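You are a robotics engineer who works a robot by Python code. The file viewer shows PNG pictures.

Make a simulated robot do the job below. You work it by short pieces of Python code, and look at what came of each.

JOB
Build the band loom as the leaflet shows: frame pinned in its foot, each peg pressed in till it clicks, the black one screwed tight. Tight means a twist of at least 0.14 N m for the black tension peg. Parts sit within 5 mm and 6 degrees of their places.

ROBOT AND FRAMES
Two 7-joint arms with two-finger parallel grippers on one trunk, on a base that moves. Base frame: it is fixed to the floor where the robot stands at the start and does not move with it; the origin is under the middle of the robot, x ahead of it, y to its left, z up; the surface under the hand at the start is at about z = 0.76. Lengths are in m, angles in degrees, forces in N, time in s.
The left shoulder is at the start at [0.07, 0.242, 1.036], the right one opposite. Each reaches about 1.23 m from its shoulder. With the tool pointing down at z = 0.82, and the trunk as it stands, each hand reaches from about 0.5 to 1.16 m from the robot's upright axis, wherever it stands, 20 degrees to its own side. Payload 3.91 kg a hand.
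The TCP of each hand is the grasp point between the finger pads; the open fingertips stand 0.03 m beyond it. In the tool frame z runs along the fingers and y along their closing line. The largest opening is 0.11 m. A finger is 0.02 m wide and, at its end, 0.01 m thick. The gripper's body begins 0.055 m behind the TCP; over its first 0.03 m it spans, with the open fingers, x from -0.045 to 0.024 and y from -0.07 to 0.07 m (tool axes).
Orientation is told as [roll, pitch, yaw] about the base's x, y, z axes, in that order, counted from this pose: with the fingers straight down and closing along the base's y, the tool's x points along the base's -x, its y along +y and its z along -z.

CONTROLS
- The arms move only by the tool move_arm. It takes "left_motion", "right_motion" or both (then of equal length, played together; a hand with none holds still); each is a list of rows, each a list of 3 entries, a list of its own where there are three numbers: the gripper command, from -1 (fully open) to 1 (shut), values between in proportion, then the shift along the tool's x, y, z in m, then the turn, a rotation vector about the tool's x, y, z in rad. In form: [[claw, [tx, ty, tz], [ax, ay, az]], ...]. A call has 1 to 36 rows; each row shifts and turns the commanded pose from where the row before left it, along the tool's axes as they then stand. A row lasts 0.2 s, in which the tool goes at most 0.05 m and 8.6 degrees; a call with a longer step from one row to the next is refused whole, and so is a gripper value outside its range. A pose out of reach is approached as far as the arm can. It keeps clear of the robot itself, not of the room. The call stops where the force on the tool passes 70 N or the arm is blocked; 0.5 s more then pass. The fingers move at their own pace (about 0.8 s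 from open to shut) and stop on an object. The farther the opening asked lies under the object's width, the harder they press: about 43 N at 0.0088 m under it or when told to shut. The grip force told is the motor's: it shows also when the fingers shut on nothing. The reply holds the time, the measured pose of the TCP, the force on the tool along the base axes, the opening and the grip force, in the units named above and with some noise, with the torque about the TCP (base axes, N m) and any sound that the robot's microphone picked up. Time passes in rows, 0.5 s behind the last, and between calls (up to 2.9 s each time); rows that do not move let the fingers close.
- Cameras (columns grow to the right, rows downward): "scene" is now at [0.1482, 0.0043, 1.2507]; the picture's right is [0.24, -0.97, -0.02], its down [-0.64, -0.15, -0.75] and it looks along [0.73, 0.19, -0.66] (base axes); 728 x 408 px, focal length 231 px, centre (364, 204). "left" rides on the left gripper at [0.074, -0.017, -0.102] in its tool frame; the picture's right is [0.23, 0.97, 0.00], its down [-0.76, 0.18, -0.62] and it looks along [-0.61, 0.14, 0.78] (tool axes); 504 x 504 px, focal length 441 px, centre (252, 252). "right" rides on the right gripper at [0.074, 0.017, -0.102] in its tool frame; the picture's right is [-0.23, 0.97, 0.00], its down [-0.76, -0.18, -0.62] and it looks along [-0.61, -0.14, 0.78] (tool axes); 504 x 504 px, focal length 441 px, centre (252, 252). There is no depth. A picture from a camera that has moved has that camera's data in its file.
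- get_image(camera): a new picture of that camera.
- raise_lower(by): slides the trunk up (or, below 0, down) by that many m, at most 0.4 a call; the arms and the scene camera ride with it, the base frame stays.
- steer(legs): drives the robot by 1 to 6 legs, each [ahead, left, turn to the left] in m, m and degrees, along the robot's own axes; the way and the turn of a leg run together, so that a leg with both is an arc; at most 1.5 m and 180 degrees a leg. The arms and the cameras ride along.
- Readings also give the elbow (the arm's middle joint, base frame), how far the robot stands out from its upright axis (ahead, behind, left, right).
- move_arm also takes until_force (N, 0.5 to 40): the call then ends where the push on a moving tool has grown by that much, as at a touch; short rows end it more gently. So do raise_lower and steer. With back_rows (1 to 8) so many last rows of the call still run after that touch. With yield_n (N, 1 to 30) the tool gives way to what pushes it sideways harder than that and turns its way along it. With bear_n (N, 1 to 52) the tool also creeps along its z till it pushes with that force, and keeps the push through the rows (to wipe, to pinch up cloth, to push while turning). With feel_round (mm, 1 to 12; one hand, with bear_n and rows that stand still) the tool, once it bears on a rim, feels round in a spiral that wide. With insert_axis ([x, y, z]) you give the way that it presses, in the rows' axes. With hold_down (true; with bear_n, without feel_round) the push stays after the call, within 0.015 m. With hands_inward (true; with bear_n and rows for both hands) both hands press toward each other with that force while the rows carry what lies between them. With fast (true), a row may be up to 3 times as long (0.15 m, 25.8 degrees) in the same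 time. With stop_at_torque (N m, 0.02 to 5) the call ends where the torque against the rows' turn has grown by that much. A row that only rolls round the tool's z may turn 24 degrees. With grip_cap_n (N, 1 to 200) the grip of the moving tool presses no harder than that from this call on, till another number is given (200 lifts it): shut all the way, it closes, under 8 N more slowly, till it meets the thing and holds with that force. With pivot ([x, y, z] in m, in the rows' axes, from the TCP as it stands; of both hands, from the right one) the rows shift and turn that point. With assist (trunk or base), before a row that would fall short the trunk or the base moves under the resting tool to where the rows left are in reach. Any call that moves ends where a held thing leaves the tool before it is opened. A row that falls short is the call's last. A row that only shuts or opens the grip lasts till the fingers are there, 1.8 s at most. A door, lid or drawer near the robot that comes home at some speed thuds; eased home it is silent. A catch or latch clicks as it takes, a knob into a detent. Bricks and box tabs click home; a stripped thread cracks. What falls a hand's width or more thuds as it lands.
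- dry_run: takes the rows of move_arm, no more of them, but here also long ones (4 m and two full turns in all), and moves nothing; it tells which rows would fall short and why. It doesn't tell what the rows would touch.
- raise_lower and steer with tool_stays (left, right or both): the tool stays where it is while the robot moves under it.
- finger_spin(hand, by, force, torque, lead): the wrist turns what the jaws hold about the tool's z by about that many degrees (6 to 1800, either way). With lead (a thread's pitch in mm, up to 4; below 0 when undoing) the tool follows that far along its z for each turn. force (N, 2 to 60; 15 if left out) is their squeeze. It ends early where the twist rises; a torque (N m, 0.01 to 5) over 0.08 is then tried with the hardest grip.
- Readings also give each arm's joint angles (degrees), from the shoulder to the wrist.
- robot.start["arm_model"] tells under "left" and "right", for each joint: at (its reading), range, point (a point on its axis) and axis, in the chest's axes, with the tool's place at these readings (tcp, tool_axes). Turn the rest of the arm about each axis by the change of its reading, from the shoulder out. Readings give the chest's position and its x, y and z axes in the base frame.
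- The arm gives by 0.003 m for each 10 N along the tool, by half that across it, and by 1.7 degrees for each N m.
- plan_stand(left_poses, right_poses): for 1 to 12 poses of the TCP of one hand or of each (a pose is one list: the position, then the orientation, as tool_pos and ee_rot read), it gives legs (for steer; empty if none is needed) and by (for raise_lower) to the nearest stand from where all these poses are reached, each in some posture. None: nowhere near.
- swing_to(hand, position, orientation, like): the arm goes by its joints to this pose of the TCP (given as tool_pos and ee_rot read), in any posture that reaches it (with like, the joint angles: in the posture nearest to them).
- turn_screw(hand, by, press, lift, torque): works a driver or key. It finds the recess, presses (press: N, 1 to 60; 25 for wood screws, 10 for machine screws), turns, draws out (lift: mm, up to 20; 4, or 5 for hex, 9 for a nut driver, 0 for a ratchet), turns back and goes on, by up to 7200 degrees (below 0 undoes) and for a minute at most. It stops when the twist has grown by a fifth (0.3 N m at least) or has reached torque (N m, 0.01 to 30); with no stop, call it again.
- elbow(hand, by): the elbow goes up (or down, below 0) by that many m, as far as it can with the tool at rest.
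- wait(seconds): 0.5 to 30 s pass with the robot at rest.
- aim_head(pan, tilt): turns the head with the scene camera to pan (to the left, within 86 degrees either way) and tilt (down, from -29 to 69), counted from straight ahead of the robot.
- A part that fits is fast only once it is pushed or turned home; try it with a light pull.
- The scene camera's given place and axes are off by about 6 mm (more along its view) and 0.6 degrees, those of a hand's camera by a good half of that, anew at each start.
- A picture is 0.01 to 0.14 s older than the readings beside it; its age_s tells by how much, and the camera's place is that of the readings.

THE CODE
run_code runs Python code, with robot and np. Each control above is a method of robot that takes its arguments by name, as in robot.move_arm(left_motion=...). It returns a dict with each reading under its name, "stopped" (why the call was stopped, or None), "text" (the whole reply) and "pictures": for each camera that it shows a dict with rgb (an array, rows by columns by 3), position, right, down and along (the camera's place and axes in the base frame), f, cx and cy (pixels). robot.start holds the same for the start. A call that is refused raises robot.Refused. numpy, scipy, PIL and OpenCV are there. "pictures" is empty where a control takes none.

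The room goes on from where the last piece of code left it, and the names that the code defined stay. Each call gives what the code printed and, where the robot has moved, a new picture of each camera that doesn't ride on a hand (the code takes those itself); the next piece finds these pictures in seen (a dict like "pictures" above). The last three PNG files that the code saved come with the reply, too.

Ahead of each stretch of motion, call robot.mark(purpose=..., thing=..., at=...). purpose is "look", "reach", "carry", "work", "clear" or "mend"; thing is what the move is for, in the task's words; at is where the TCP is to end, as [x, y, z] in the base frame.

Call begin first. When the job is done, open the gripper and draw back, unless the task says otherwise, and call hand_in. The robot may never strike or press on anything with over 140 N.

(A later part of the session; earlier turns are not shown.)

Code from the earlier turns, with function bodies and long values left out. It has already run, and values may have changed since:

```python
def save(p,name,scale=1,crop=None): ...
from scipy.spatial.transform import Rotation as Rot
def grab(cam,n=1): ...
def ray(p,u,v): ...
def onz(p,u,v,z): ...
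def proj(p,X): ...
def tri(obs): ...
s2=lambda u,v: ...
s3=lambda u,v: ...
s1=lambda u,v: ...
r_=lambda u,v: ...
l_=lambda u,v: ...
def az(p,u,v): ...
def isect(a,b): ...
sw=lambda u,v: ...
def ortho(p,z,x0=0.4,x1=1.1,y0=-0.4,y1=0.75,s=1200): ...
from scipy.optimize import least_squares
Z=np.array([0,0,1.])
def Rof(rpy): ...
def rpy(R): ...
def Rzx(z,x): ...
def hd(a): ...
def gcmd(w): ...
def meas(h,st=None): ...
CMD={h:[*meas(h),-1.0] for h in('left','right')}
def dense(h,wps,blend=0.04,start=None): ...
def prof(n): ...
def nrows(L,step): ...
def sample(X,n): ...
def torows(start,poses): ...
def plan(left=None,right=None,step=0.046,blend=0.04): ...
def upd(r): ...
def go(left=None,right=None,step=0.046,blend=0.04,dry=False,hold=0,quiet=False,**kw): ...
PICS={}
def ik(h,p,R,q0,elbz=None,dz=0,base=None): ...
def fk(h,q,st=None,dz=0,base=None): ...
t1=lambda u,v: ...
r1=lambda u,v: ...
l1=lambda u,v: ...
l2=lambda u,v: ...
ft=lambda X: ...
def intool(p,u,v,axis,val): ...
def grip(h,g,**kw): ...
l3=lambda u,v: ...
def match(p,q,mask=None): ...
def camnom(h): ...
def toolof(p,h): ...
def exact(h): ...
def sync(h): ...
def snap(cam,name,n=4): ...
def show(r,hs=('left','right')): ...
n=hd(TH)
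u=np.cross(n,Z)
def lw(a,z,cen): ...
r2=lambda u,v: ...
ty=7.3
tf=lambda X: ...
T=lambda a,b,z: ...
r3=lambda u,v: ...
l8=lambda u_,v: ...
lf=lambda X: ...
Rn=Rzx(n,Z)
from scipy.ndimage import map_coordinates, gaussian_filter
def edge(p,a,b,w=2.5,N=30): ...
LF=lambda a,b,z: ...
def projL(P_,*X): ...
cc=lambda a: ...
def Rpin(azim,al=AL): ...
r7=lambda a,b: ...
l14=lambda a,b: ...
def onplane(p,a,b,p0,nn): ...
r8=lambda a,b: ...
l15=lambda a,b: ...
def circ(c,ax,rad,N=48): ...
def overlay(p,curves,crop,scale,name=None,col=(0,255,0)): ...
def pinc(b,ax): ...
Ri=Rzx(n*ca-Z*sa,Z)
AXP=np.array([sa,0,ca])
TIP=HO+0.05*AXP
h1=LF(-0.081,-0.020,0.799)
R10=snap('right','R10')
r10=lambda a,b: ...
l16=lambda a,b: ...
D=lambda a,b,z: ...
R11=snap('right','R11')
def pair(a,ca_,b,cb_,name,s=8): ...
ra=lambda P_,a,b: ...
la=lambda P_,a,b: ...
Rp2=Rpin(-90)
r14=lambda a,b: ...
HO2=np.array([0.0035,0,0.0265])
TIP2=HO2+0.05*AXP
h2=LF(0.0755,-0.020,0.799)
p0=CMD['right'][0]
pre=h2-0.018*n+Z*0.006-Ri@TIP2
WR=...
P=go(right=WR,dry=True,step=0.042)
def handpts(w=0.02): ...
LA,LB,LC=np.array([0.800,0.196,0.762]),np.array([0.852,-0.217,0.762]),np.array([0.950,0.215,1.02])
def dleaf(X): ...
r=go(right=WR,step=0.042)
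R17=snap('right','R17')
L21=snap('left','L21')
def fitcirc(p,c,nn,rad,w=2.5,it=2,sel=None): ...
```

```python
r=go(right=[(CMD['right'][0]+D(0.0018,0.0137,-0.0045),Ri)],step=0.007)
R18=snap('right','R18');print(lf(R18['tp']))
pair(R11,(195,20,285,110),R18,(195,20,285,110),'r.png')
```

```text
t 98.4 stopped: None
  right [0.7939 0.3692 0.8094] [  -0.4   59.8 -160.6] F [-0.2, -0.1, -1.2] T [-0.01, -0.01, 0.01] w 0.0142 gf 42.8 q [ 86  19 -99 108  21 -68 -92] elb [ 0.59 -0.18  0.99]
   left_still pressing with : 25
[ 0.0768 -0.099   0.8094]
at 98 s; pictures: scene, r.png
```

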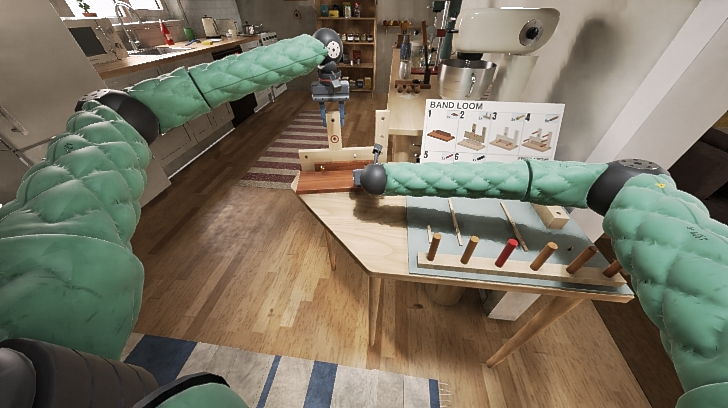

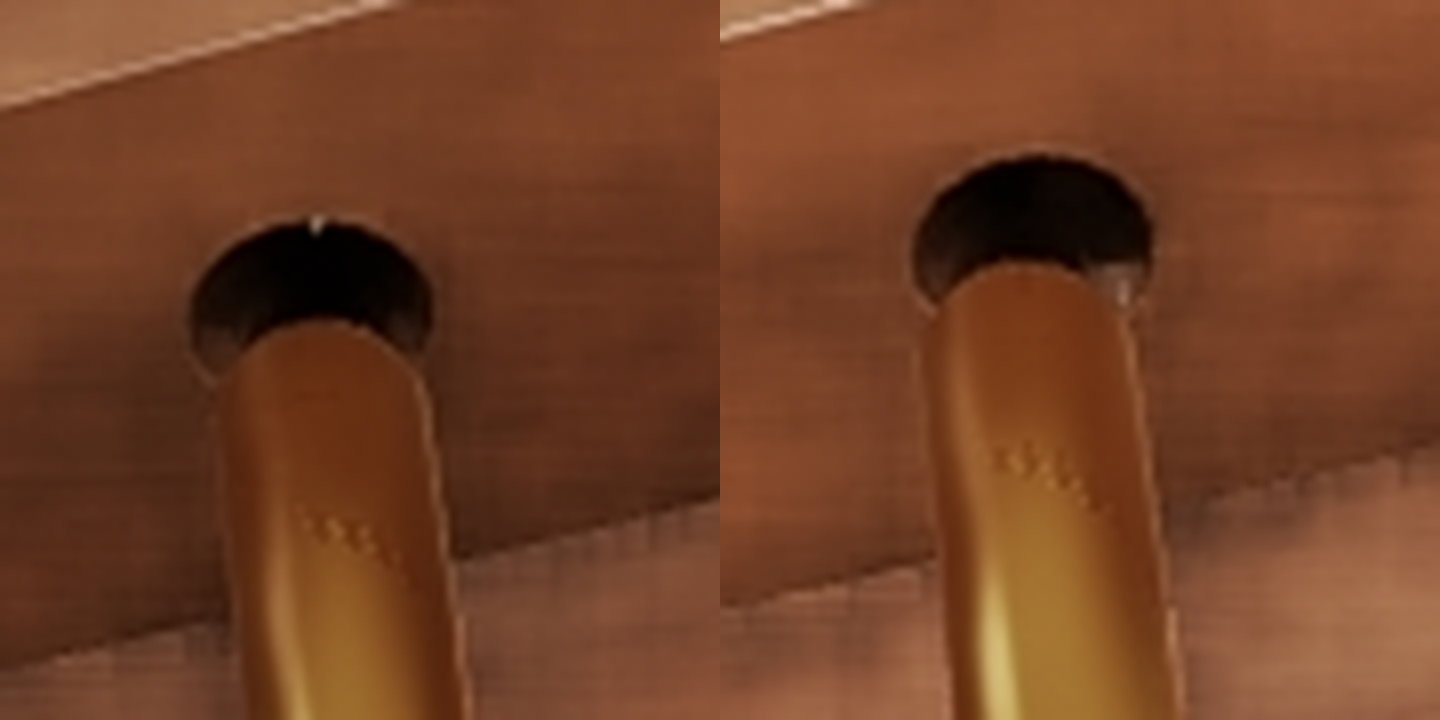

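```python
robot.mark(purpose='work',thing='second brass pin',at=(CMD['right'][0]+0.048*n).tolist())
p=CMD['right'][0]+D(0.0004,0.002,0)
r=go(right=[(p,Ri),(p+0.054*n,Ri)],step=0.004,blend=0.001,until_force=7)
print(lf(exact('right')[0]),r['left_force'])
R19=snap('right','R19');pair(PICS['R13b'],(165,30,345,240),R19,(165,30,345,240),'r.png',4)
```

```text
t 99.8 stopped: stopped in row 4 (right hand): the force on the tool changed by as much as was asked; the commanded pose now lies on the row's line, as far along as the tool got
  right [0.8007 0.3707 0.8093] [  -0.2   59.8 -160.2] F [0.0, -0.3, 0.2] T [0.0, 0.02, 0.04] w 0.0141 gf 43.5 q [ 86  19 -99 107  21 -68 -92] elb [ 0.59 -0.18  0.99]
   left_still pressing with : 25
[ 0.0778 -0.0922  0.8093] [2.4, 1.6, 26.1]
at 100 s; pictures: scene, r.png
```

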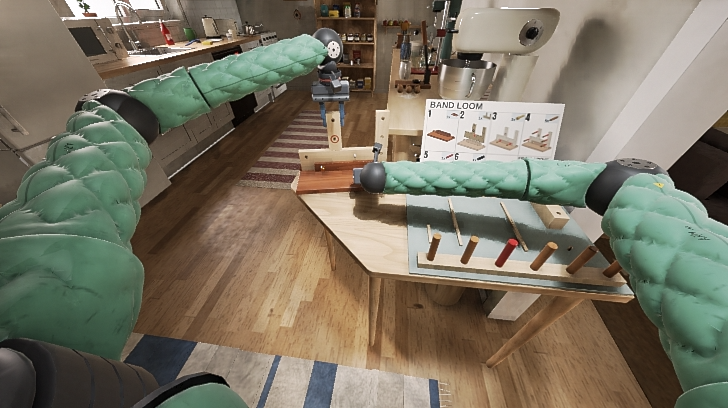

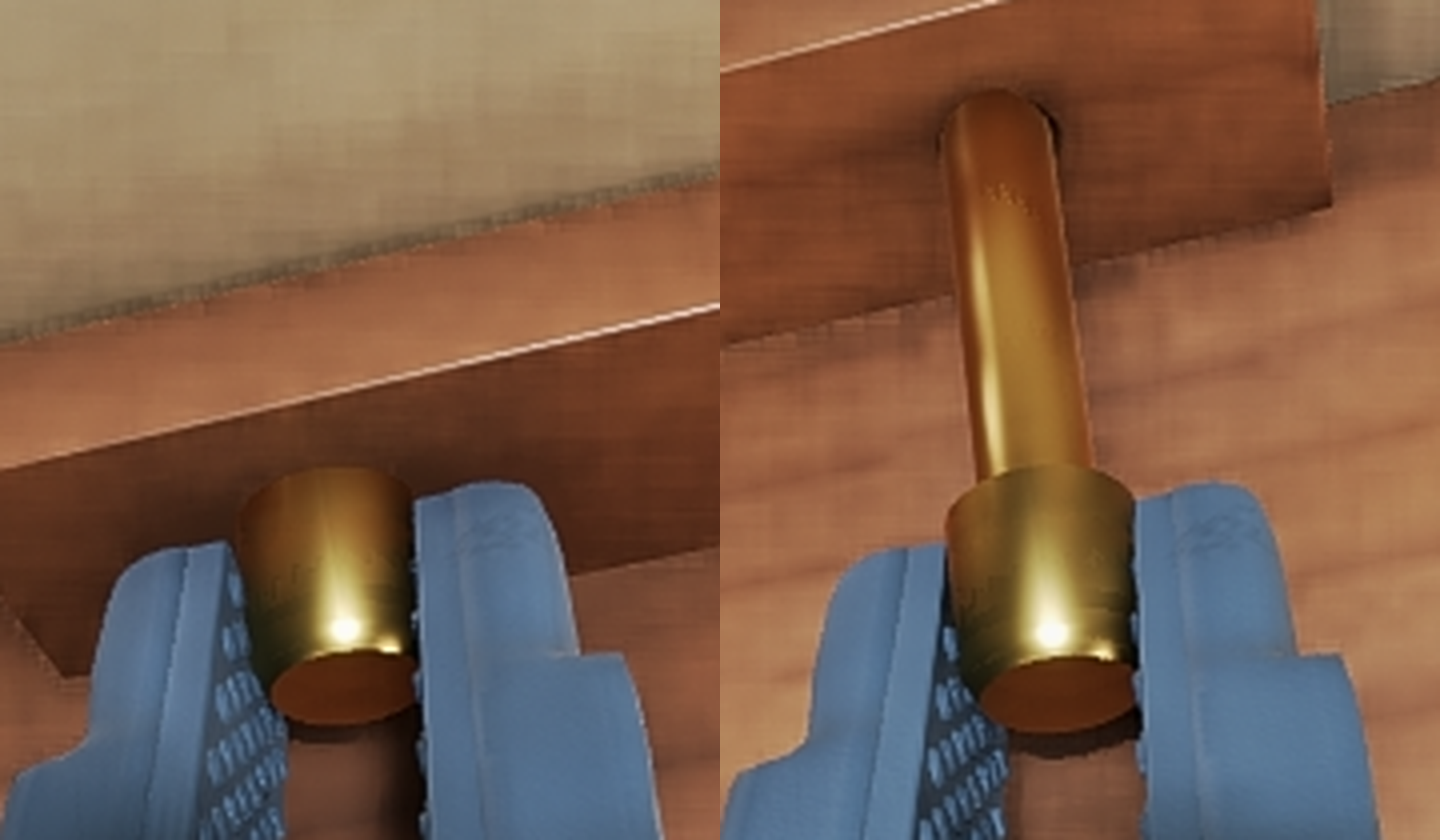

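```python
p=CMD['right'][0]+D(0.0001,0,-0.0014)
r=go(right=[(p,Ri)],step=0.001,quiet=True)
r=go(right=[(p+0.05*n,Ri)],step=0.004,until_force=7)
print(lf(exact('right')[0]),r['left_force'])
R19=snap('right','R19b');pair(PICS['R13b'],(165,30,345,240),R19,(165,30,345,240),'r.png',4)
```

```text
t 101.8 stopped: stopped in row 3 (right hand): the force on the tool changed by as much as was asked; the commanded pose now lies on the row's line, as far along as the tool got
  right [0.8006 0.3713 0.8085] [  -0.1   60.2 -159.7] F [-0.4, -0.3, -1.4] T [0.0, 0.02, 0.01] w 0.0141 gf 42.6 q [ 85  19 -99 107  21 -67 -92] elb [ 0.59 -0.18  0.99]
   left_still pressing with : 25
[ 0.0771 -0.0921  0.8085] [2.4, 1.0, 26.5]
at 102 s; pictures: scene, r.png
```

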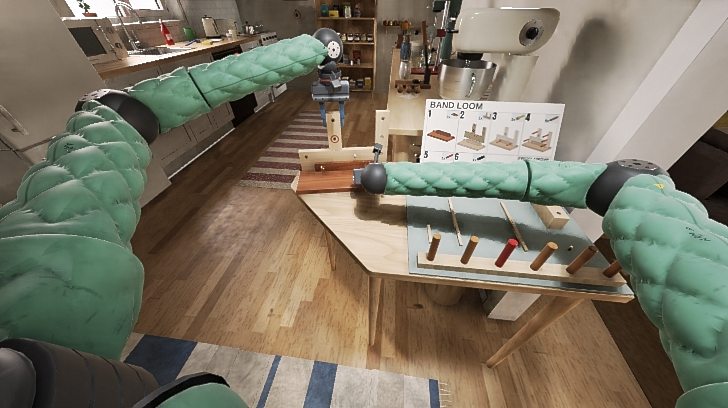

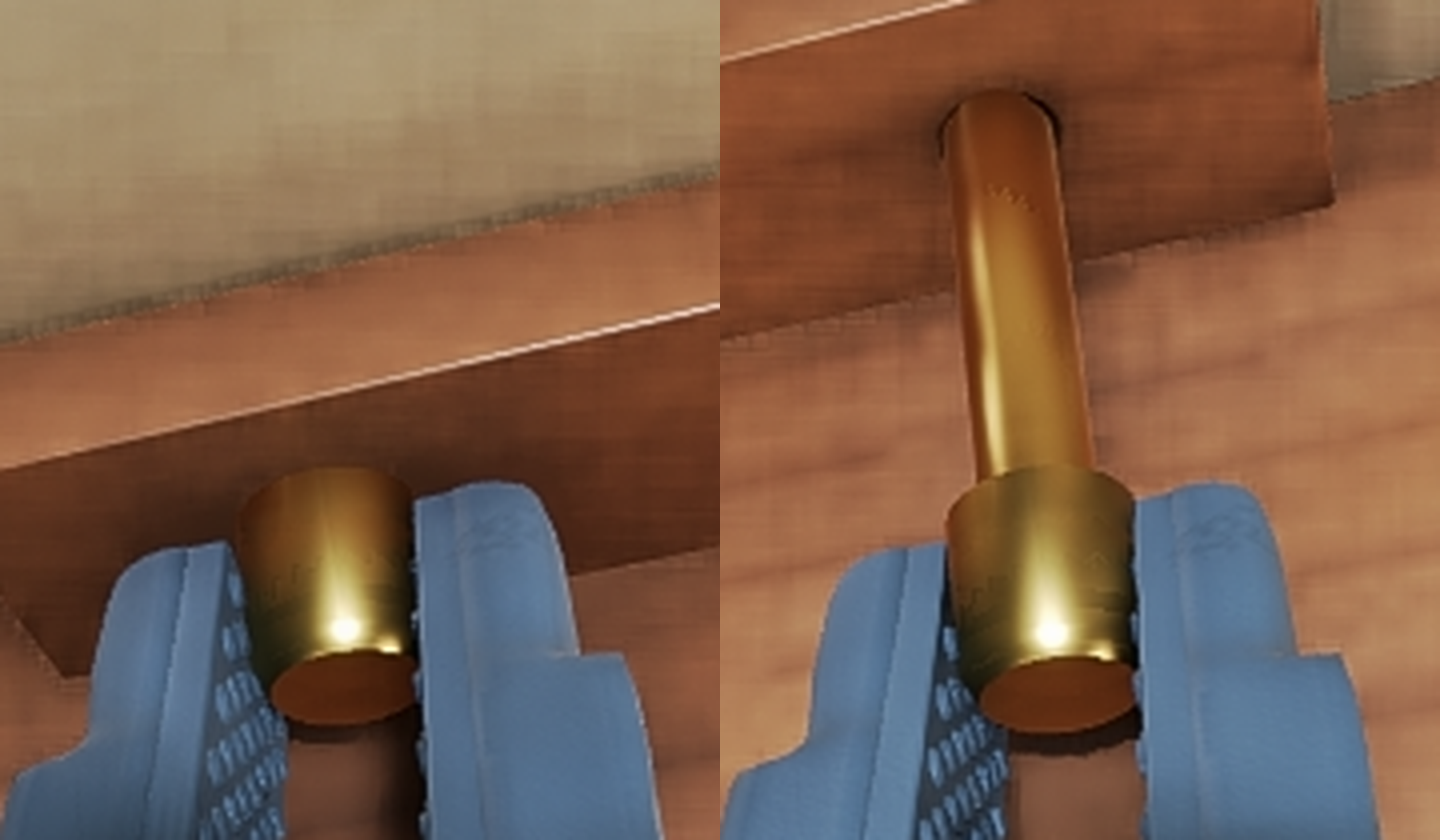

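```python
ims=[]
for P_,top,bot,rt in((R18,None,None,None),(PICS['R19'],((167,47.5),(232,30.5)),((167,115.5),(215,105)),((314.5,33),(317.5,78))),(R19,((167,45),(225,30.8)),((167,114),(215,104)),((315,33),(318.5,78)))):
    cs=[]
    if top:
        hp=LF(0,-0.019,0);f=lambda e:np.mean([lf(onplane(P_,*x,hp,n)) for x in edge(P_,*e)],0)
        zt,zb,ur=f(top)[2],f(bot)[2],f(rt)[0];print(zt,zb,ur)
        ur0=np.mean([lf(onplane(R17,*x,hp,n)) for x in edge(R17,(309.7,3),(313.5,47))],0)[0]
        H=LF(0.0773+ur-ur0,-0.019,zb+(zt-zb)*0.523);print(lf(H),'tip top',lf(onplane(P_,232.5,52.5,hp,n)));cs=[circ(H,n,0.00575)]
    ims.append(overlay(P_,cs,(210,35,260,95),10))
save(np.hstack(ims),'r.png')
```

```text
0.8151463513495352 0.7821865594290838 0.10788225546487751
[ 0.078  -0.019   0.7994] tip top [ 0.0788 -0.019   0.8064]
0.8157840099284759 0.7828431003367157 0.10678899901492275
[ 0.0769 -0.019   0.8001] tip top [ 0.0776 -0.019   0.8063]
at 102 s; pictures: r.png
```

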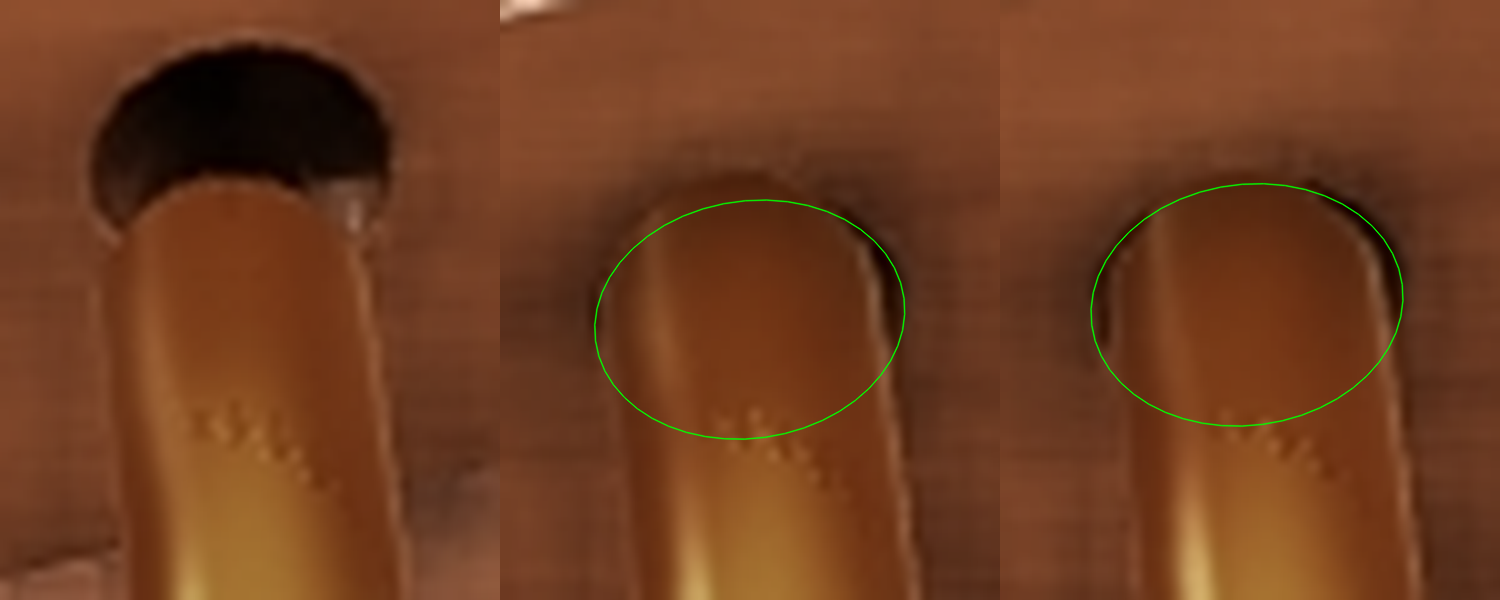

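```python
def about(p,R,pt,rv):
    Q=Rot.from_rotvec(np.radians(np.array(rv,float))).as_matrix();return pt+Q@(p-pt),Q@R
sync('right');p,R=CMD['right'][:2]
p1,R1_=about(p,R,p+R@HO2,-u*1.3)
print(lf(p1+R1_@TIP2)-lf(p+R@TIP2))
r=go(right=[(p1+D(0.0001,-0.002,-0.0012),R1_)],step=0.002)
R20=snap('right','R20');print(lf(R20['tp']+R20['tR']@TIP2)-lf(p+R@TIP2))
r=go(right=[(CMD['right'][0]+0.052*n,None)],step=0.004,until_force=7)
print(lf(exact('right')[0]),r['left_force'])
R19=snap('right','R19c');pair(R20,(165,30,345,240),R19,(165,30,345,240),'r.png',4)
```

```text
[ 0.     -0.     -0.0011]
t 103.4 stopped: None
  right [0.7991 0.3697 0.8065] [   0.2   58.8 -159.6] F [0.2, -0.3, -0.7] T [0.0, 0.02, 0.02] w 0.0141 gf 42.8 q [ 86  19 -99 107  23 -67 -93] elb [ 0.59 -0.18  0.99]
   left_still pressing with : 25
[ 0.0012 -0.0022 -0.0039]
t 106.7 stopped: stopped in row 14 (right hand): the force on the tool changed by as much as was asked; the commanded pose now lies on the row's line, as far along as the tool got
  right [0.8413 0.3856 0.8076] [   0.3   58.8 -159.5] F [-0.5, -0.9, -1.6] T [-0.01, 0.03, 0.02] w 0.0141 gf 43.1 q [ 86  17 -99 100  24 -64 -96] elb [ 0.6  -0.16  0.99]
   left_still pressing with : 25
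[ 0.0776 -0.0489  0.8076] [1.9, 1.6, 26.3]
at 107 s; pictures: scene, r.png
```

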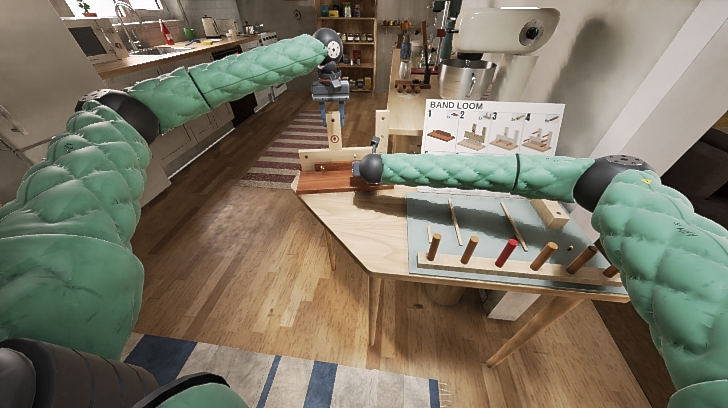

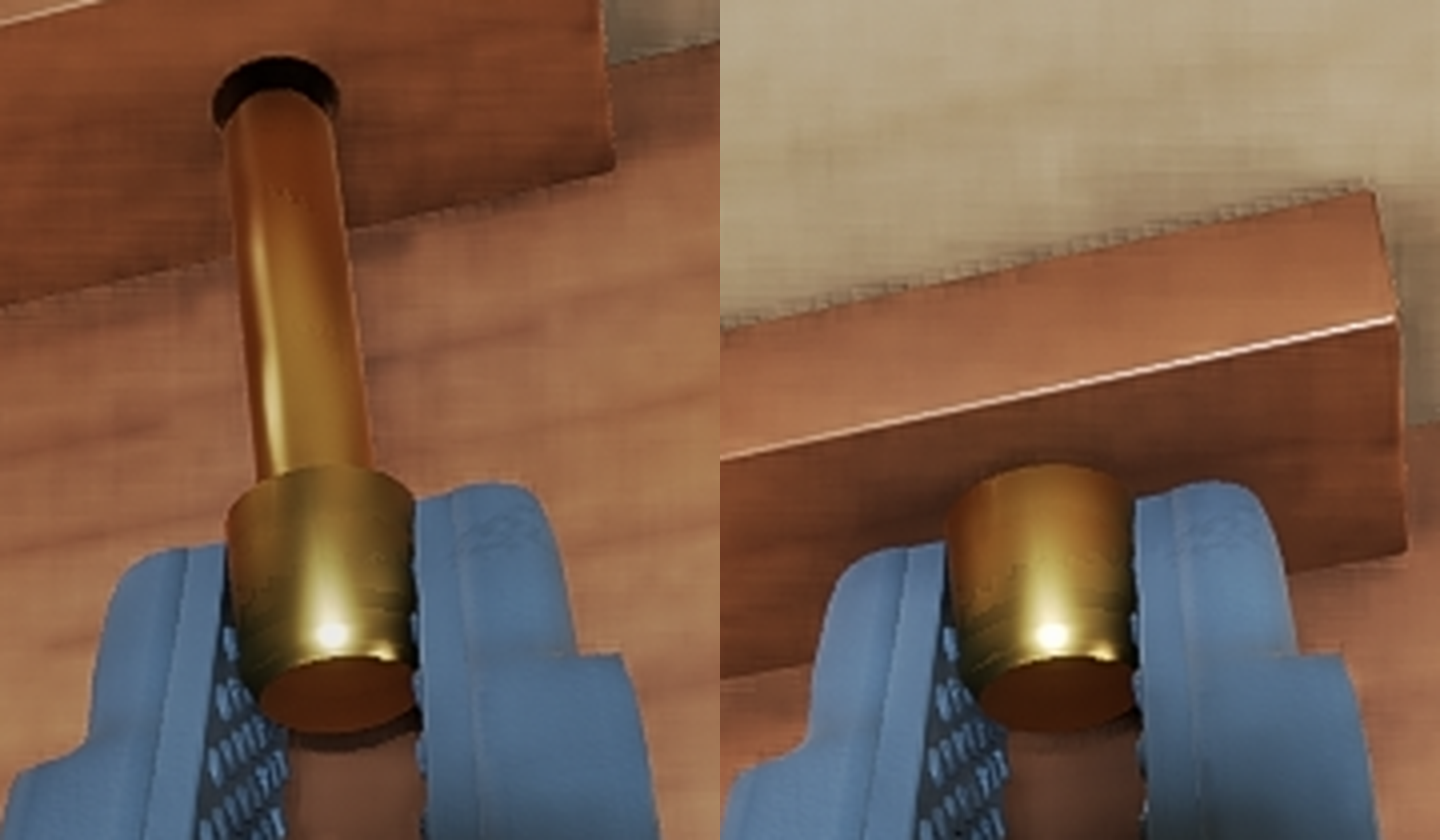

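```python
robot.mark(purpose='clear',thing='second brass pin',at=(CMD['right'][0]-0.05*n+0.035*Z).tolist())
r=grip('right',gcmd(0.03))
sync('right');p0=CMD['right'][0]
Rk=Rzx(-Z,hd(ty))
pg1=T(0.5195,0.078,0.863)
robot.mark(purpose='reach',thing='first wooden peg',at=pg1.tolist())
WR=[(p0-0.045*n+0.04*Z,Ri,gcmd(0.04)),(pg1+[0.08,0.07,0.10],Rzx(hd(10)*0.3-Z,hd(10)),gcmd(0.045)),(pg1+Z*0.055,Rk)]
P=go(right=WR,dry=True,step=0.04)
r=go(right=WR,step=0.04)
R21=snap('right','R21');save(R21,'r.png',2)
S6=snap('scene','S6',6);save(S6,'s.png',6,(270,80,450,220))
```

```text
t 107.2 stopped: None
  right [0.8393 0.3846 0.8066] [   0.4   58.7 -159.4] F [-0.6, -0.5, 0.7] T [0.0, -0.04, 0.01] w 0.0299 gf 0.2 q [ 86  16 -99 100  24 -64 -96] elb [ 0.6  -0.16  0.99]
   left_mean force : [2.2, 1.27, 25.04]
   left_still pressing with : 25
   right_mean force : [-0.41, 0.04, -0.4]
14 rows; every row is in reach
t 110.5 stopped: None
  right [0.5061 0.1437 0.9173] [  -0.    -0.1 -172.8] F [1.2, 0.4, 0.4] T [0.05, 0.02, 0.0] w 0.0462 gf 0.1 q [ 95  40 -85 135  98 -93 -92] elb [ 0.51 -0.36  1.08]
   left_still pressing with : 25
at 110 s; pictures: scene, r.png, s.png
```

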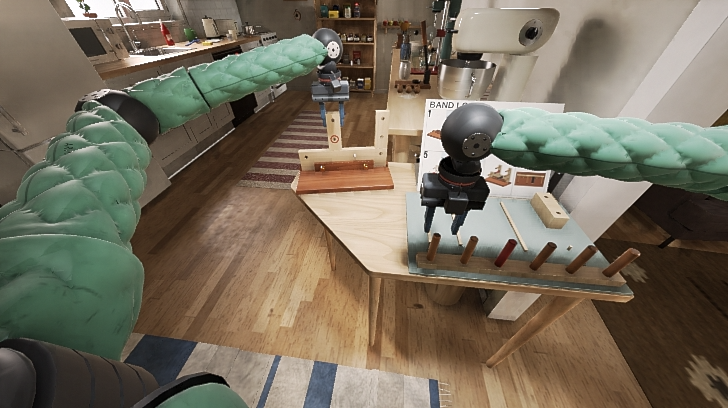

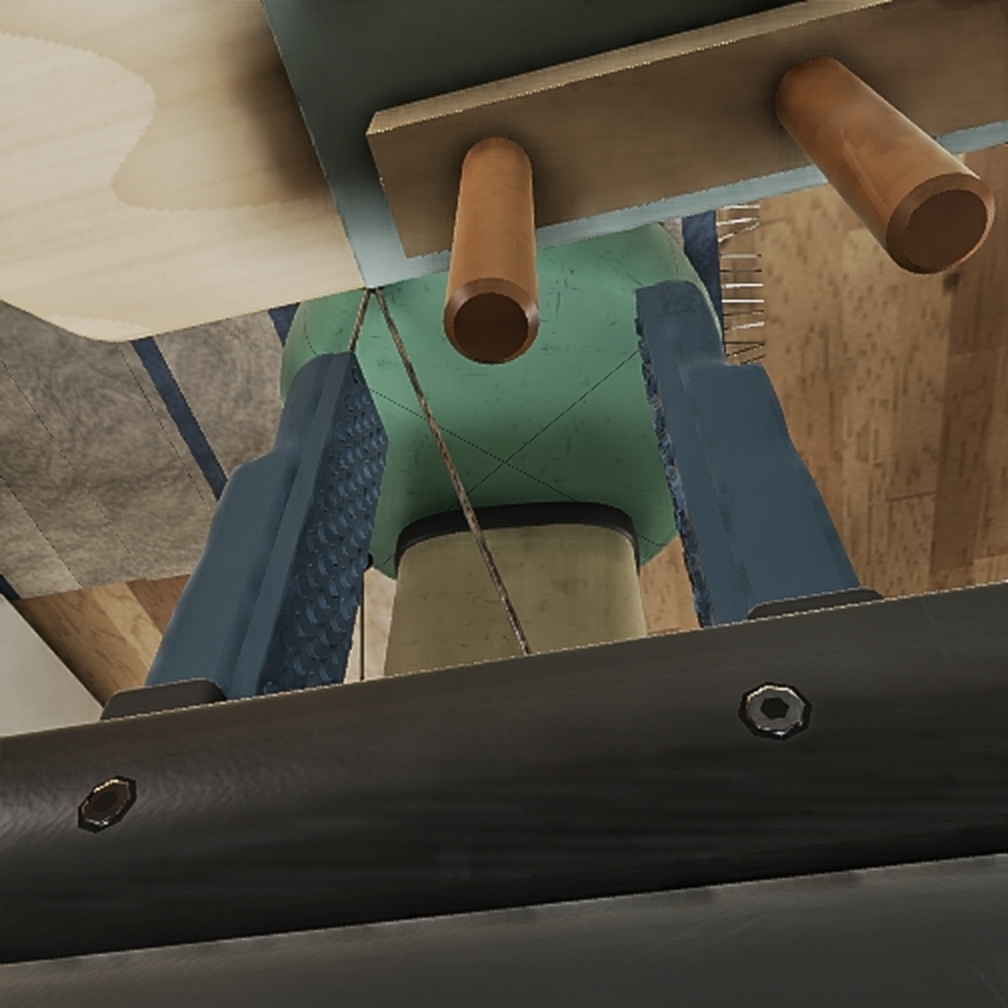

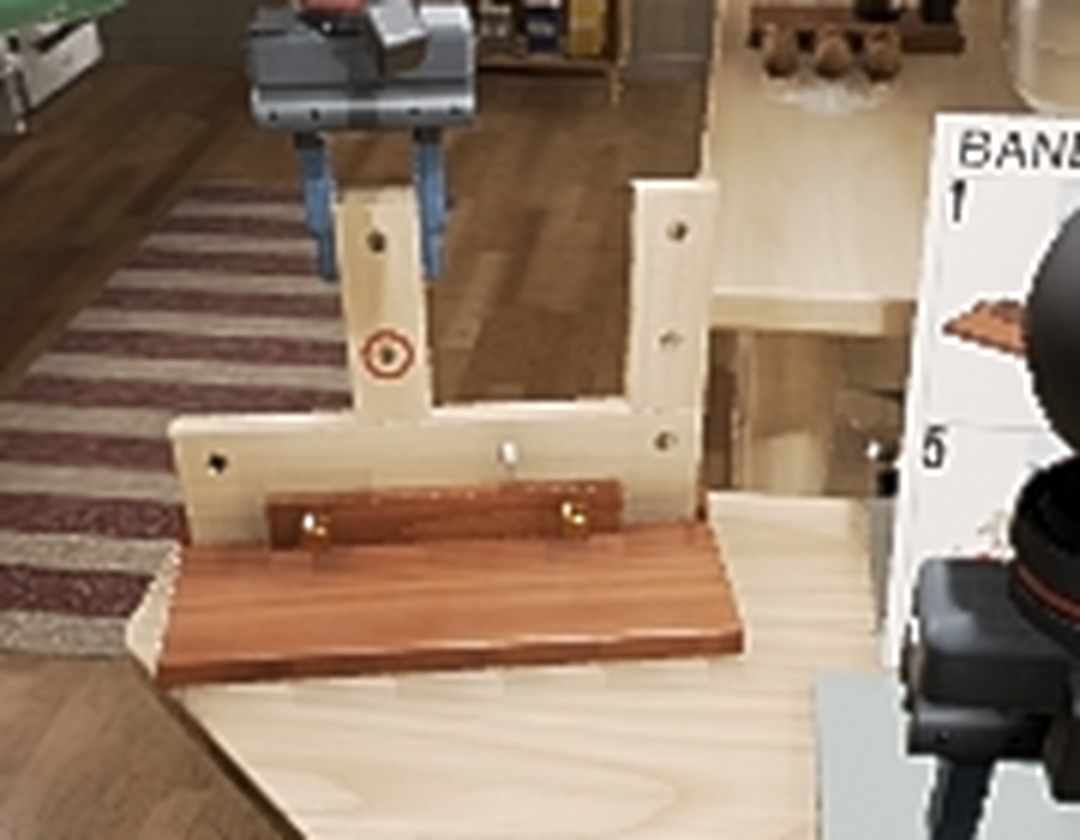

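```python
for z in(0.865,0.870,0.875):
    a,ra_=fitcirc(R21,onz(R21,246,164,z),Z,0.0075,w=2);b,rb=fitcirc(R21,onz(R21,472,115.5,z),Z,0.0075,w=2)
    print(z,tf(a),ra_,tf(b),rb,np.linalg.norm(onz(R21,222.3,160,z-.002)-onz(R21,269.5,160,z-.002)))
for z in(0.783,0.787):print(z,tf(onz(R21,247,68.5,z)),tf(onz(R21,406,29,z)),[tf(onz(R21,a/2,b/2,z)) for a,b in((366,134),(406,257),(920,0),(1007,121))])
print(tf(R21['tp']))
```

```text
0.865 [0.5173 0.0816 0.865 ] 0.007238371915291315 [ 0.5175 -0.002   0.865 ] 0.007268296102537691 0.018306204321514957
0.87 [0.5193 0.081  0.87  ] 0.007363956490987841 [0.52 0.   0.87] 0.007037394428181739 0.017719090648599167
0.875 [0.5219 0.0803 0.875 ] 0.007119232653741273 [0.522  0.0026 0.875 ] 0.007416866249309276 0.017131976975683368
0.783 [0.5288 0.0789 0.783 ] [ 0.529  -0.0009  0.783 ] [array([0.537 , 0.1107, 0.783 ]), array([0.5031, 0.1105, 0.783 ]), array([ 0.5359, -0.0258,  0.783 ]), array([ 0.5028, -0.0489,  0.783 ])]
0.787 [0.5299 0.0786 0.787 ] [0.5301 0.0002 0.787 ] [array([0.538 , 0.1099, 0.787 ]), array([0.5046, 0.1097, 0.787 ]), array([ 0.5369, -0.0243,  0.787 ]), array([ 0.5043, -0.047 ,  0.787 ])]
[0.5203 0.0782 0.9173]
at 110 s; pictures: none, as the robot has not moved
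```

```python
sync('right')
pg1=T(0.5205,0.0798,0.867)
r=go(right=[(pg1,Rk,gcmd(0.032))],step=0.02)
R22=snap('right','R22')
assert np.linalg.norm(r['right_force'])<3
r=grip('right',1.0)
R23=snap('right','R23')
robot.mark(purpose='carry',thing='first wooden peg',at=LF(-0.03,-0.09,0.968).tolist())
r=go(right=[(CMD['right'][0]+Z*0.035,None)],step=0.015)
R24=snap('right','R24')
save(np.hstack([overlay(p,[],(170,60,330,300),3) for p in(R22,R23,R24)]),'r.png')
```

```text
t 111.8 stopped: None
  right [0.5051 0.1462 0.8677] [  -0.     0.  -172.6] F [-0.1, -0.5, 0.5] T [0.0, -0.02, 0.02] w 0.0309 gf 0.1 q [ 91  39 -88 135  92 -92 -91] elb [ 0.51 -0.36  1.04]
   left_still pressing with : 25
t 112.8 stopped: None
  right [0.5049 0.1463 0.8676] [   0.     0.1 -172.6] F [0.3, -0.5, 1.7] T [-0.01, -0.03, -0.02] w 0.0168 gf 42.7 q [ 91  39 -88 135  92 -92 -91] elb [ 0.51 -0.36  1.04]
   left_mean force : [1.72, 2.8, 24.98]
   left_still pressing with : 25
   right_mean force : [0.24, 0.12, 0.96]
t 114.1 stopped: None
  right [0.505  0.1464 0.9023] [  -0.1   -0.  -172.7] F [0.4, 0.0, 0.6] T [0.0, 0.0, -0.01] w 0.0168 gf 42.8 q [ 94  39 -86 135  96 -92 -91] elb [ 0.51 -0.35  1.07]
   left_still pressing with : 25
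at 114 s; pictures: scene, r.png
```

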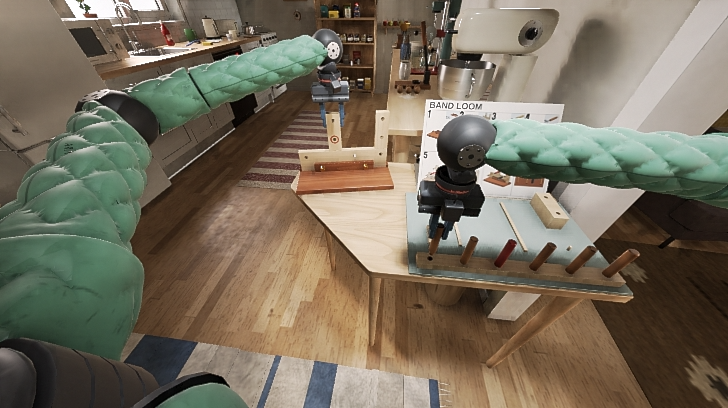

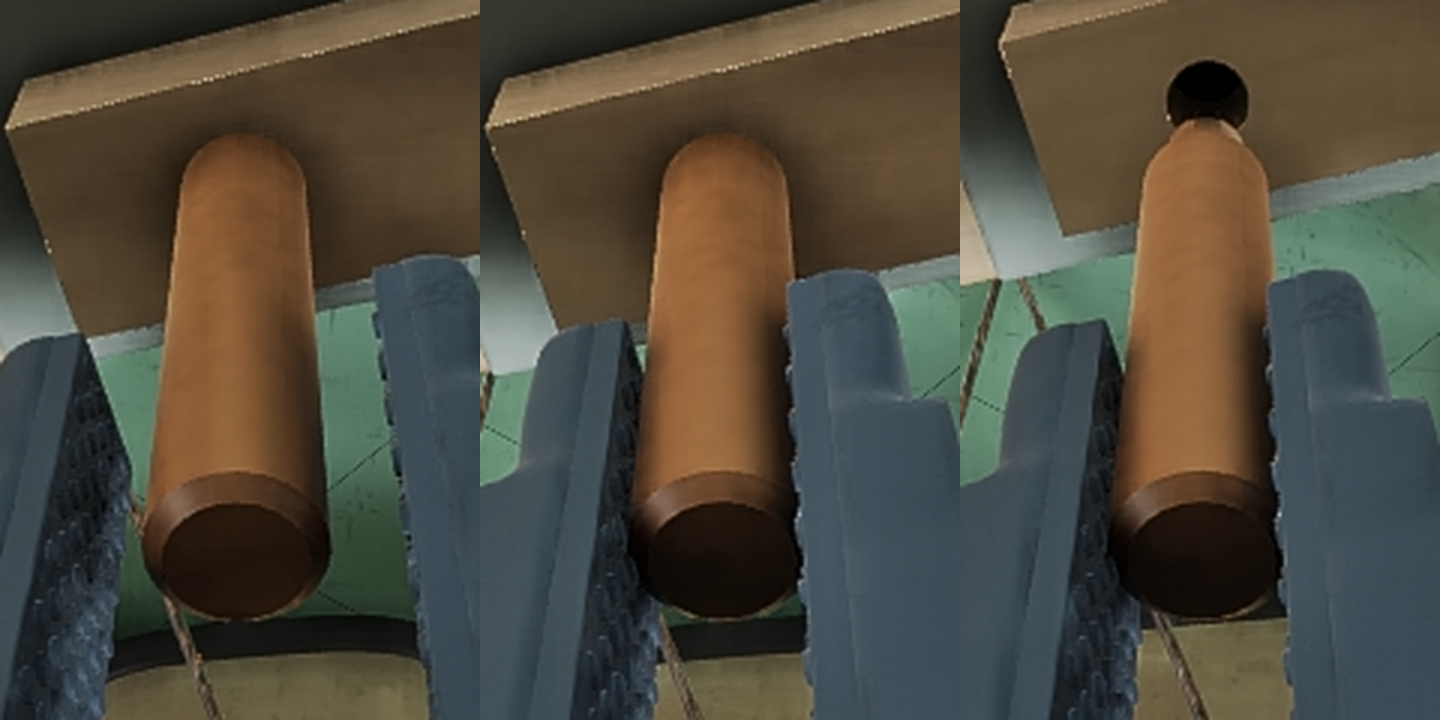

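```python
Hr,rad=fitcirc(R24,onz(R24,252.7,93.3,0.785),Z,0.0066,sel=lambda d:d@hd(ty)>-0.003);print(R24['tR'].T@(Hr-R24['tp']),rad)
HOLE=dict(A=(-0.137,0.8385),B=(-0.030,0.968),R=(-0.030,0.9035),C=(0.133,0.968),D=(0.133,0.9035),E=(0.133,0.8385),S=(0.038,0.8385))
NF=-0.007
def prep(k,d=0.117):return LF(HOLE[k][0],NF-d,HOLE[k][1])
p0=CMD['right'][0]
WR=[(p0+[0.03,0.05,0.04],Rzx(hd(10)*0.3-Z,hd(10))),(prep('B')-0.04*n,Rn),(prep('B'),Rn)]
P=go(right=WR,dry=True,step=0.042)
r=go(right=WR,step=0.042)
R25=snap('right','R25');save(R25,'r.png',2)
L22=snap('left','L22');save(L22,'l.png',2)
```

```text
[0.0008 0.0005 0.1173] 0.006739915586896352
16 rows; every row is in reach
t 117.7 stopped: None
  right [0.7334 0.463  0.9674] [ 97.7  89.9 -62. ] F [-0.5, 0.7, -0.1] T [0.01, 0.02, 0.0] w 0.0168 gf 42.9 q [  97    9 -104  111   -1  -82  -76] elb [ 0.61 -0.09  1.09]
   left_still pressing with : 25
at 118 s; pictures: scene, r.png, l.png
```

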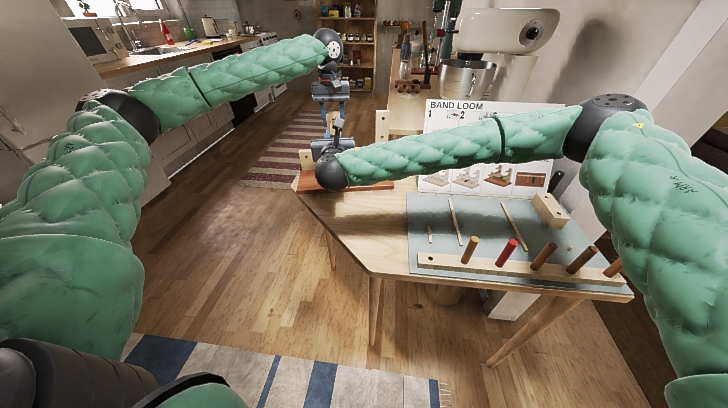

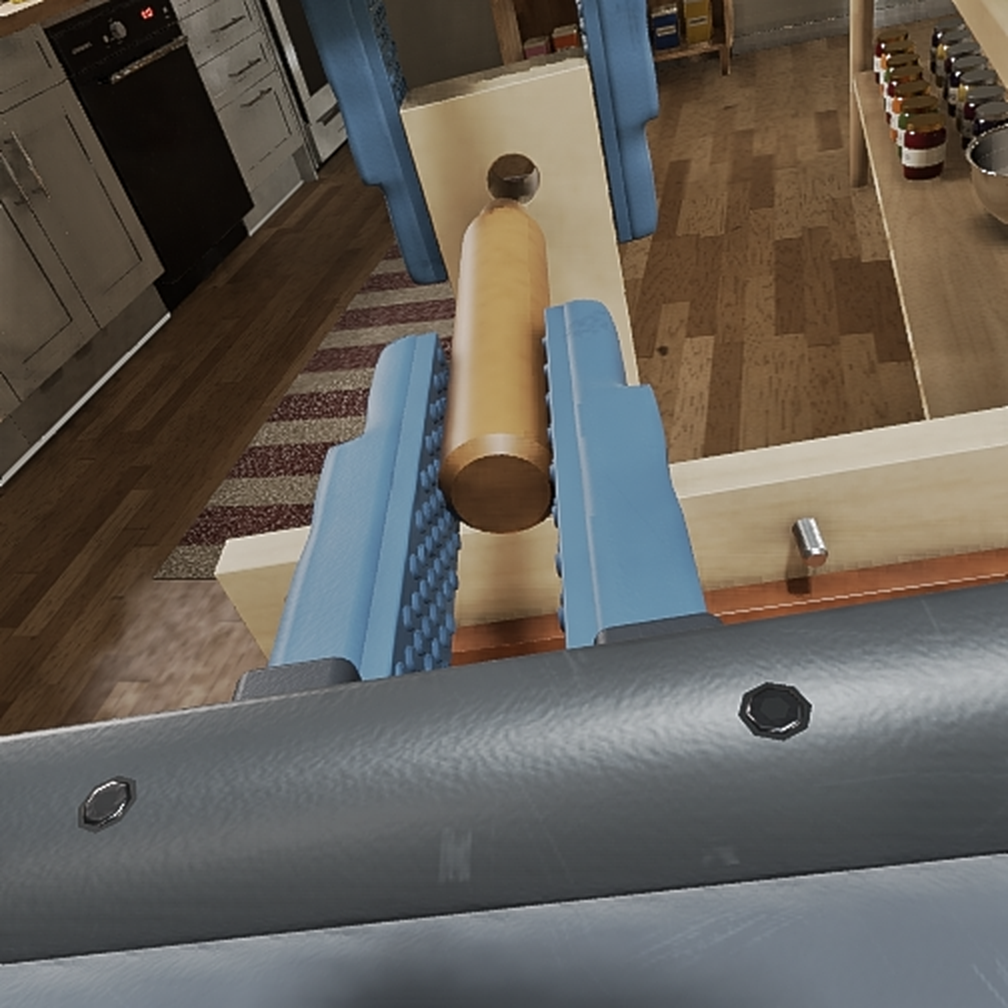

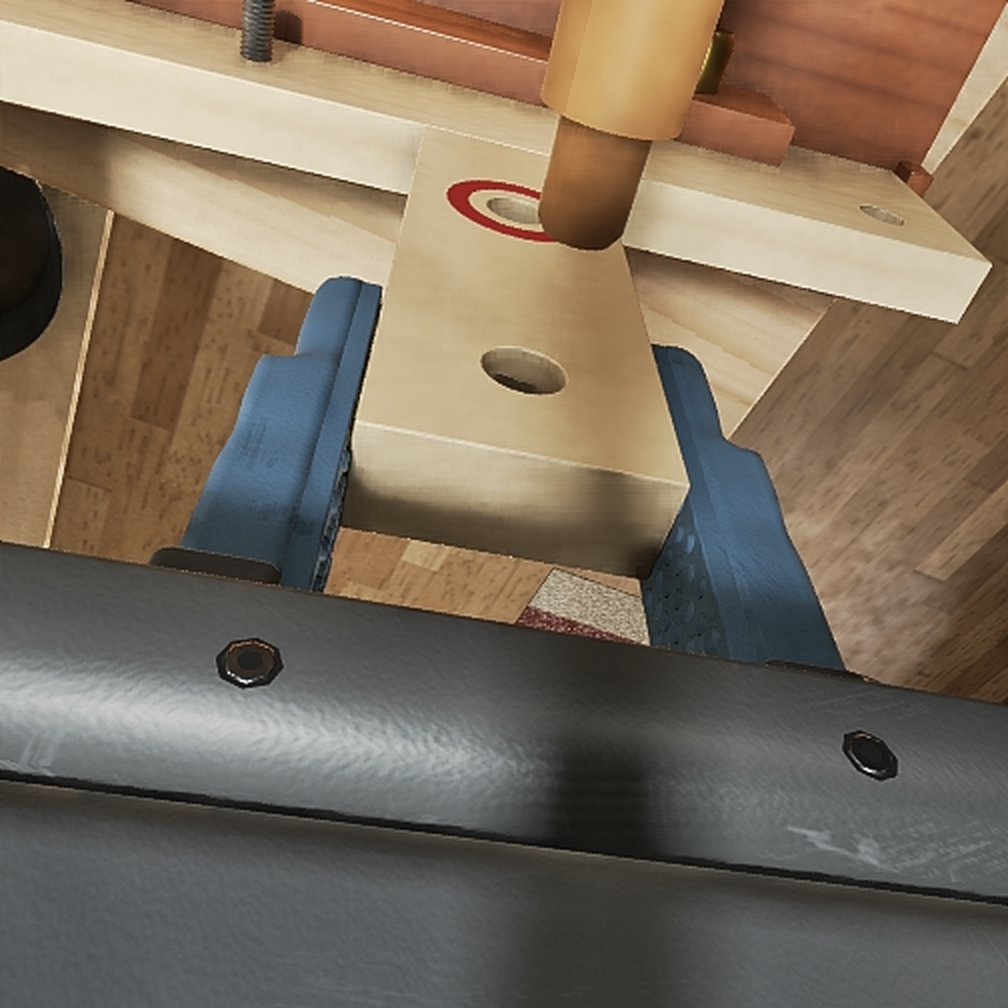

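```python
r25=lambda a,b:(R25,a/2,b/2);l22=lambda a,b:(L22,a/2,b/2)
H,e=tri([r25(514,178),l22(524,370)]);print('hole',lf(H),e)
sh=R25['tp']+R25['tR']@[0.0008,0.0005,0.0826];print('shoulder model',lf(sh),proj(R25,sh))
Sh,e=tri([(R25,*proj(R25,sh)),l22(611.5,114)]);print('shoulder',lf(Sh),e,lf(H)-lf(Sh))
hp=LF(0,NF,0)
H1,rad=fitcirc(R25,onplane(*r25(514,178),hp,n),n,0.0064,sel=lambda d:d[:,2]>-0.004);print(lf(H1),rad)
H2,rad=fitcirc(L22,onplane(*l22(524,370),H,n),n,0.0064);print(lf(H2),rad)
for nm,p in dict(TL=(400,110),TR=(587,64),railTL=(216,574),railT=(680,496),railT2=(1007,440),stud=(806,527)).items():print(nm,lf(onplane(*r25(*p),hp,n)))
print('left',[lf(onz(*l22(*p),H2[2])) for p in[(541,98),(682,135),(540,205),(628,222),(555,12),(722,12)]])
def pegc(s,ax,tl=0.016):return [circ(s,ax,.009),circ(s+ax*tl,ax,.005),circ(s-ax*.087,ax,.0073)]
save(np.hstack([overlay(R25,pegc(sh,R25['tR'][:,2])+[circ(H1,n,0.0064)],(200,60,310,280),5),overlay(L22,pegc(Sh+H2-H,n)+[circ(H2,n,rad)],(220,0,380,220),5)]),'r.png')
```

```text
hole [-0.0289 -0.0101  0.9714] [array([ 0.5, -0. ]), array([0.8, 0.2])]
shoulder model [-0.0319 -0.0412  0.9682] [252.7122 121.7971]
shoulder [-0.0313 -0.0445  0.9695] [array([ 0.6, -0. ]), array([1.1, 0.3])] [0.0024 0.0345 0.0019]
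[-0.0296 -0.007   0.9698] 0.0064308886351284265
[-0.0287 -0.0101  0.9715] 0.005920424533042016
TL [-0.0519 -0.007   0.9917]
TR [-0.0077 -0.007   0.9916]
railTL [-0.1568 -0.007   0.8635]
railT [-0.0001 -0.007   0.8624]
railT2 [ 0.0972 -0.007   0.8621]
stud [ 0.0382 -0.007   0.8407]
left [array([-0.0224, -0.0449,  0.9715]), array([-0.0394, -0.0446,  0.9715]), array([-0.0253, -0.033 ,  0.9715]), array([-0.0364, -0.0333,  0.9715]), array([-0.0218, -0.0536,  0.9715]), array([-0.0392, -0.0575,  0.9715])]
at 118 s; pictures: r.png
```

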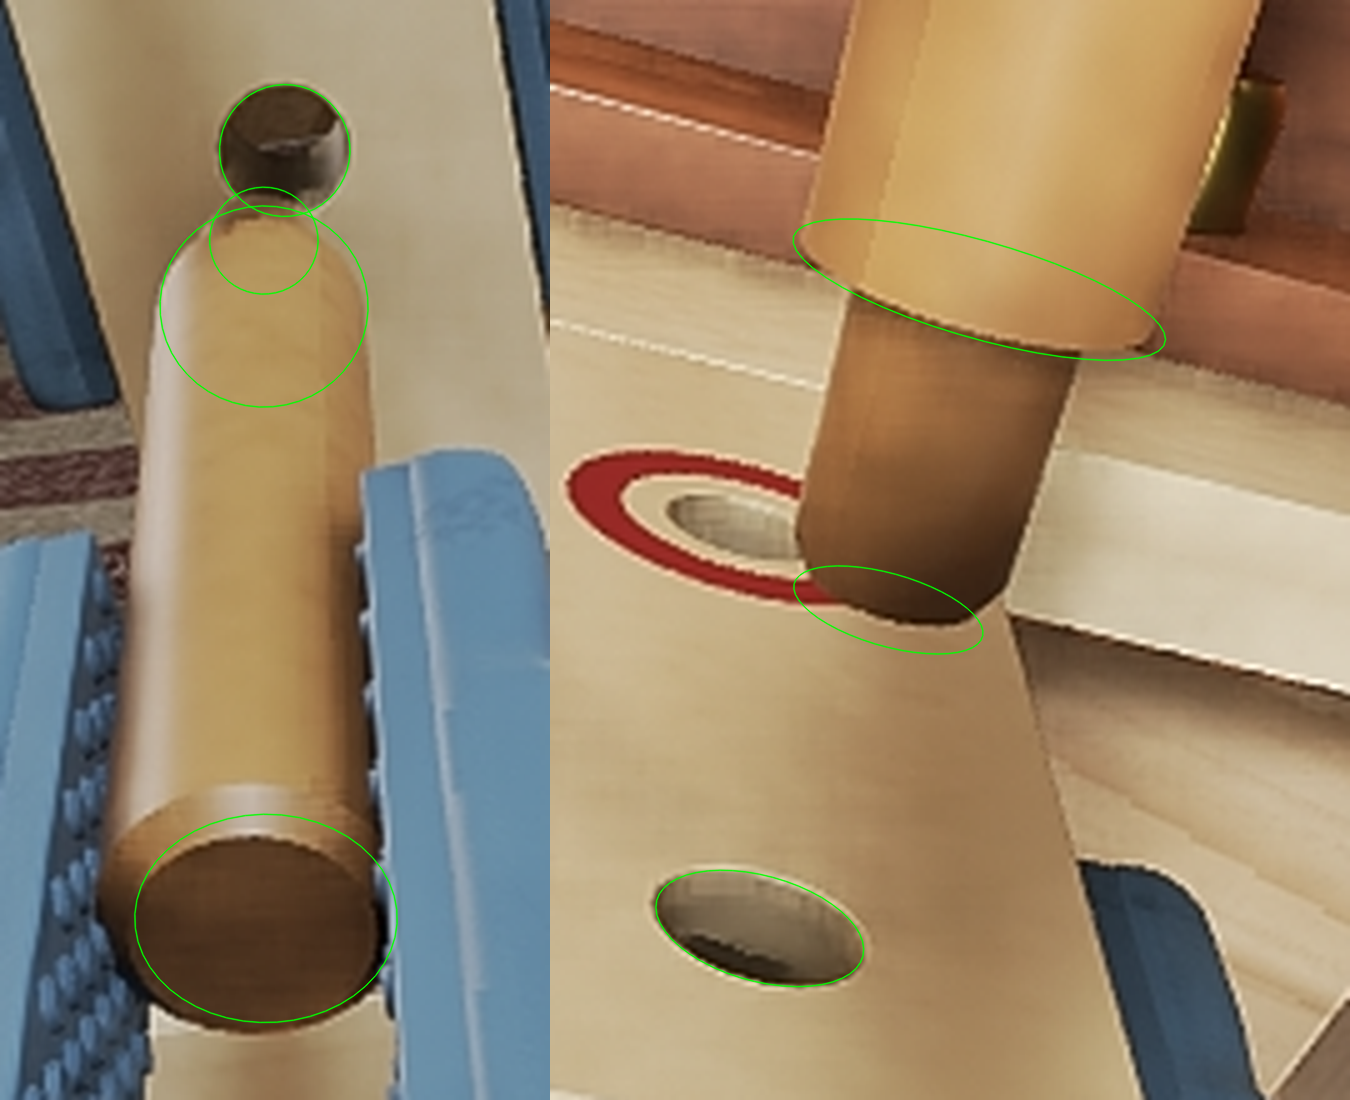

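```python
robot.mark(purpose='work',thing='first wooden peg',at=LF(-0.03,-0.09,0.969).tolist())
r=go(right=[(CMD['right'][0]+D(0.0022,0.016,0.002),Rn)],step=0.008)
R26=snap('right','R26');L23=snap('left','L23');print(lf(R26['tp']))
r=go(right=[(CMD['right'][0]+0.024*n,Rn)],step=0.004,until_force=6)
print(lf(exact('right')[0]),r['left_force'])
R27=snap('right','R27');L24=snap('left','L24')
save(np.vstack([np.hstack([overlay(a,[],(200,50,320,160),5),overlay(b,[],(210,100,350,210),5)]) for a,b in((R26,L23),(R27,L24))]),'r.png')
```

```text
t 119.2 stopped: None
  right [0.7481 0.466  0.9709] [127.6  89.9 -32.2] F [0.4, -0.7, -0.8] T [0.02, -0.02, 0.03] w 0.0168 gf 43.0 q [  97    9 -103  110   -1  -80  -76] elb [ 0.61 -0.09  1.09]
   left_still pressing with : 25
[-0.0298 -0.109   0.9709]
t 121.2 stopped: stopped in row 7 (right hand): the force on the tool changed by as much as was asked; the commanded pose now lies on the row's line, as far along as the tool got
  right [0.7628 0.4704 0.9701] [  35.7   89.6 -124.3] F [0.8, 0.9, -2.0] T [-0.07, 0.17, -0.02] w 0.0168 gf 43.0 q [  97    8 -103  107    0  -78  -76] elb [ 0.6  -0.08  1.09]
   left_still pressing with : 25
[-0.0289 -0.0937  0.9701] [1.6, 1.0, 25.1]
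at 121 s; pictures: scene, r.png
```

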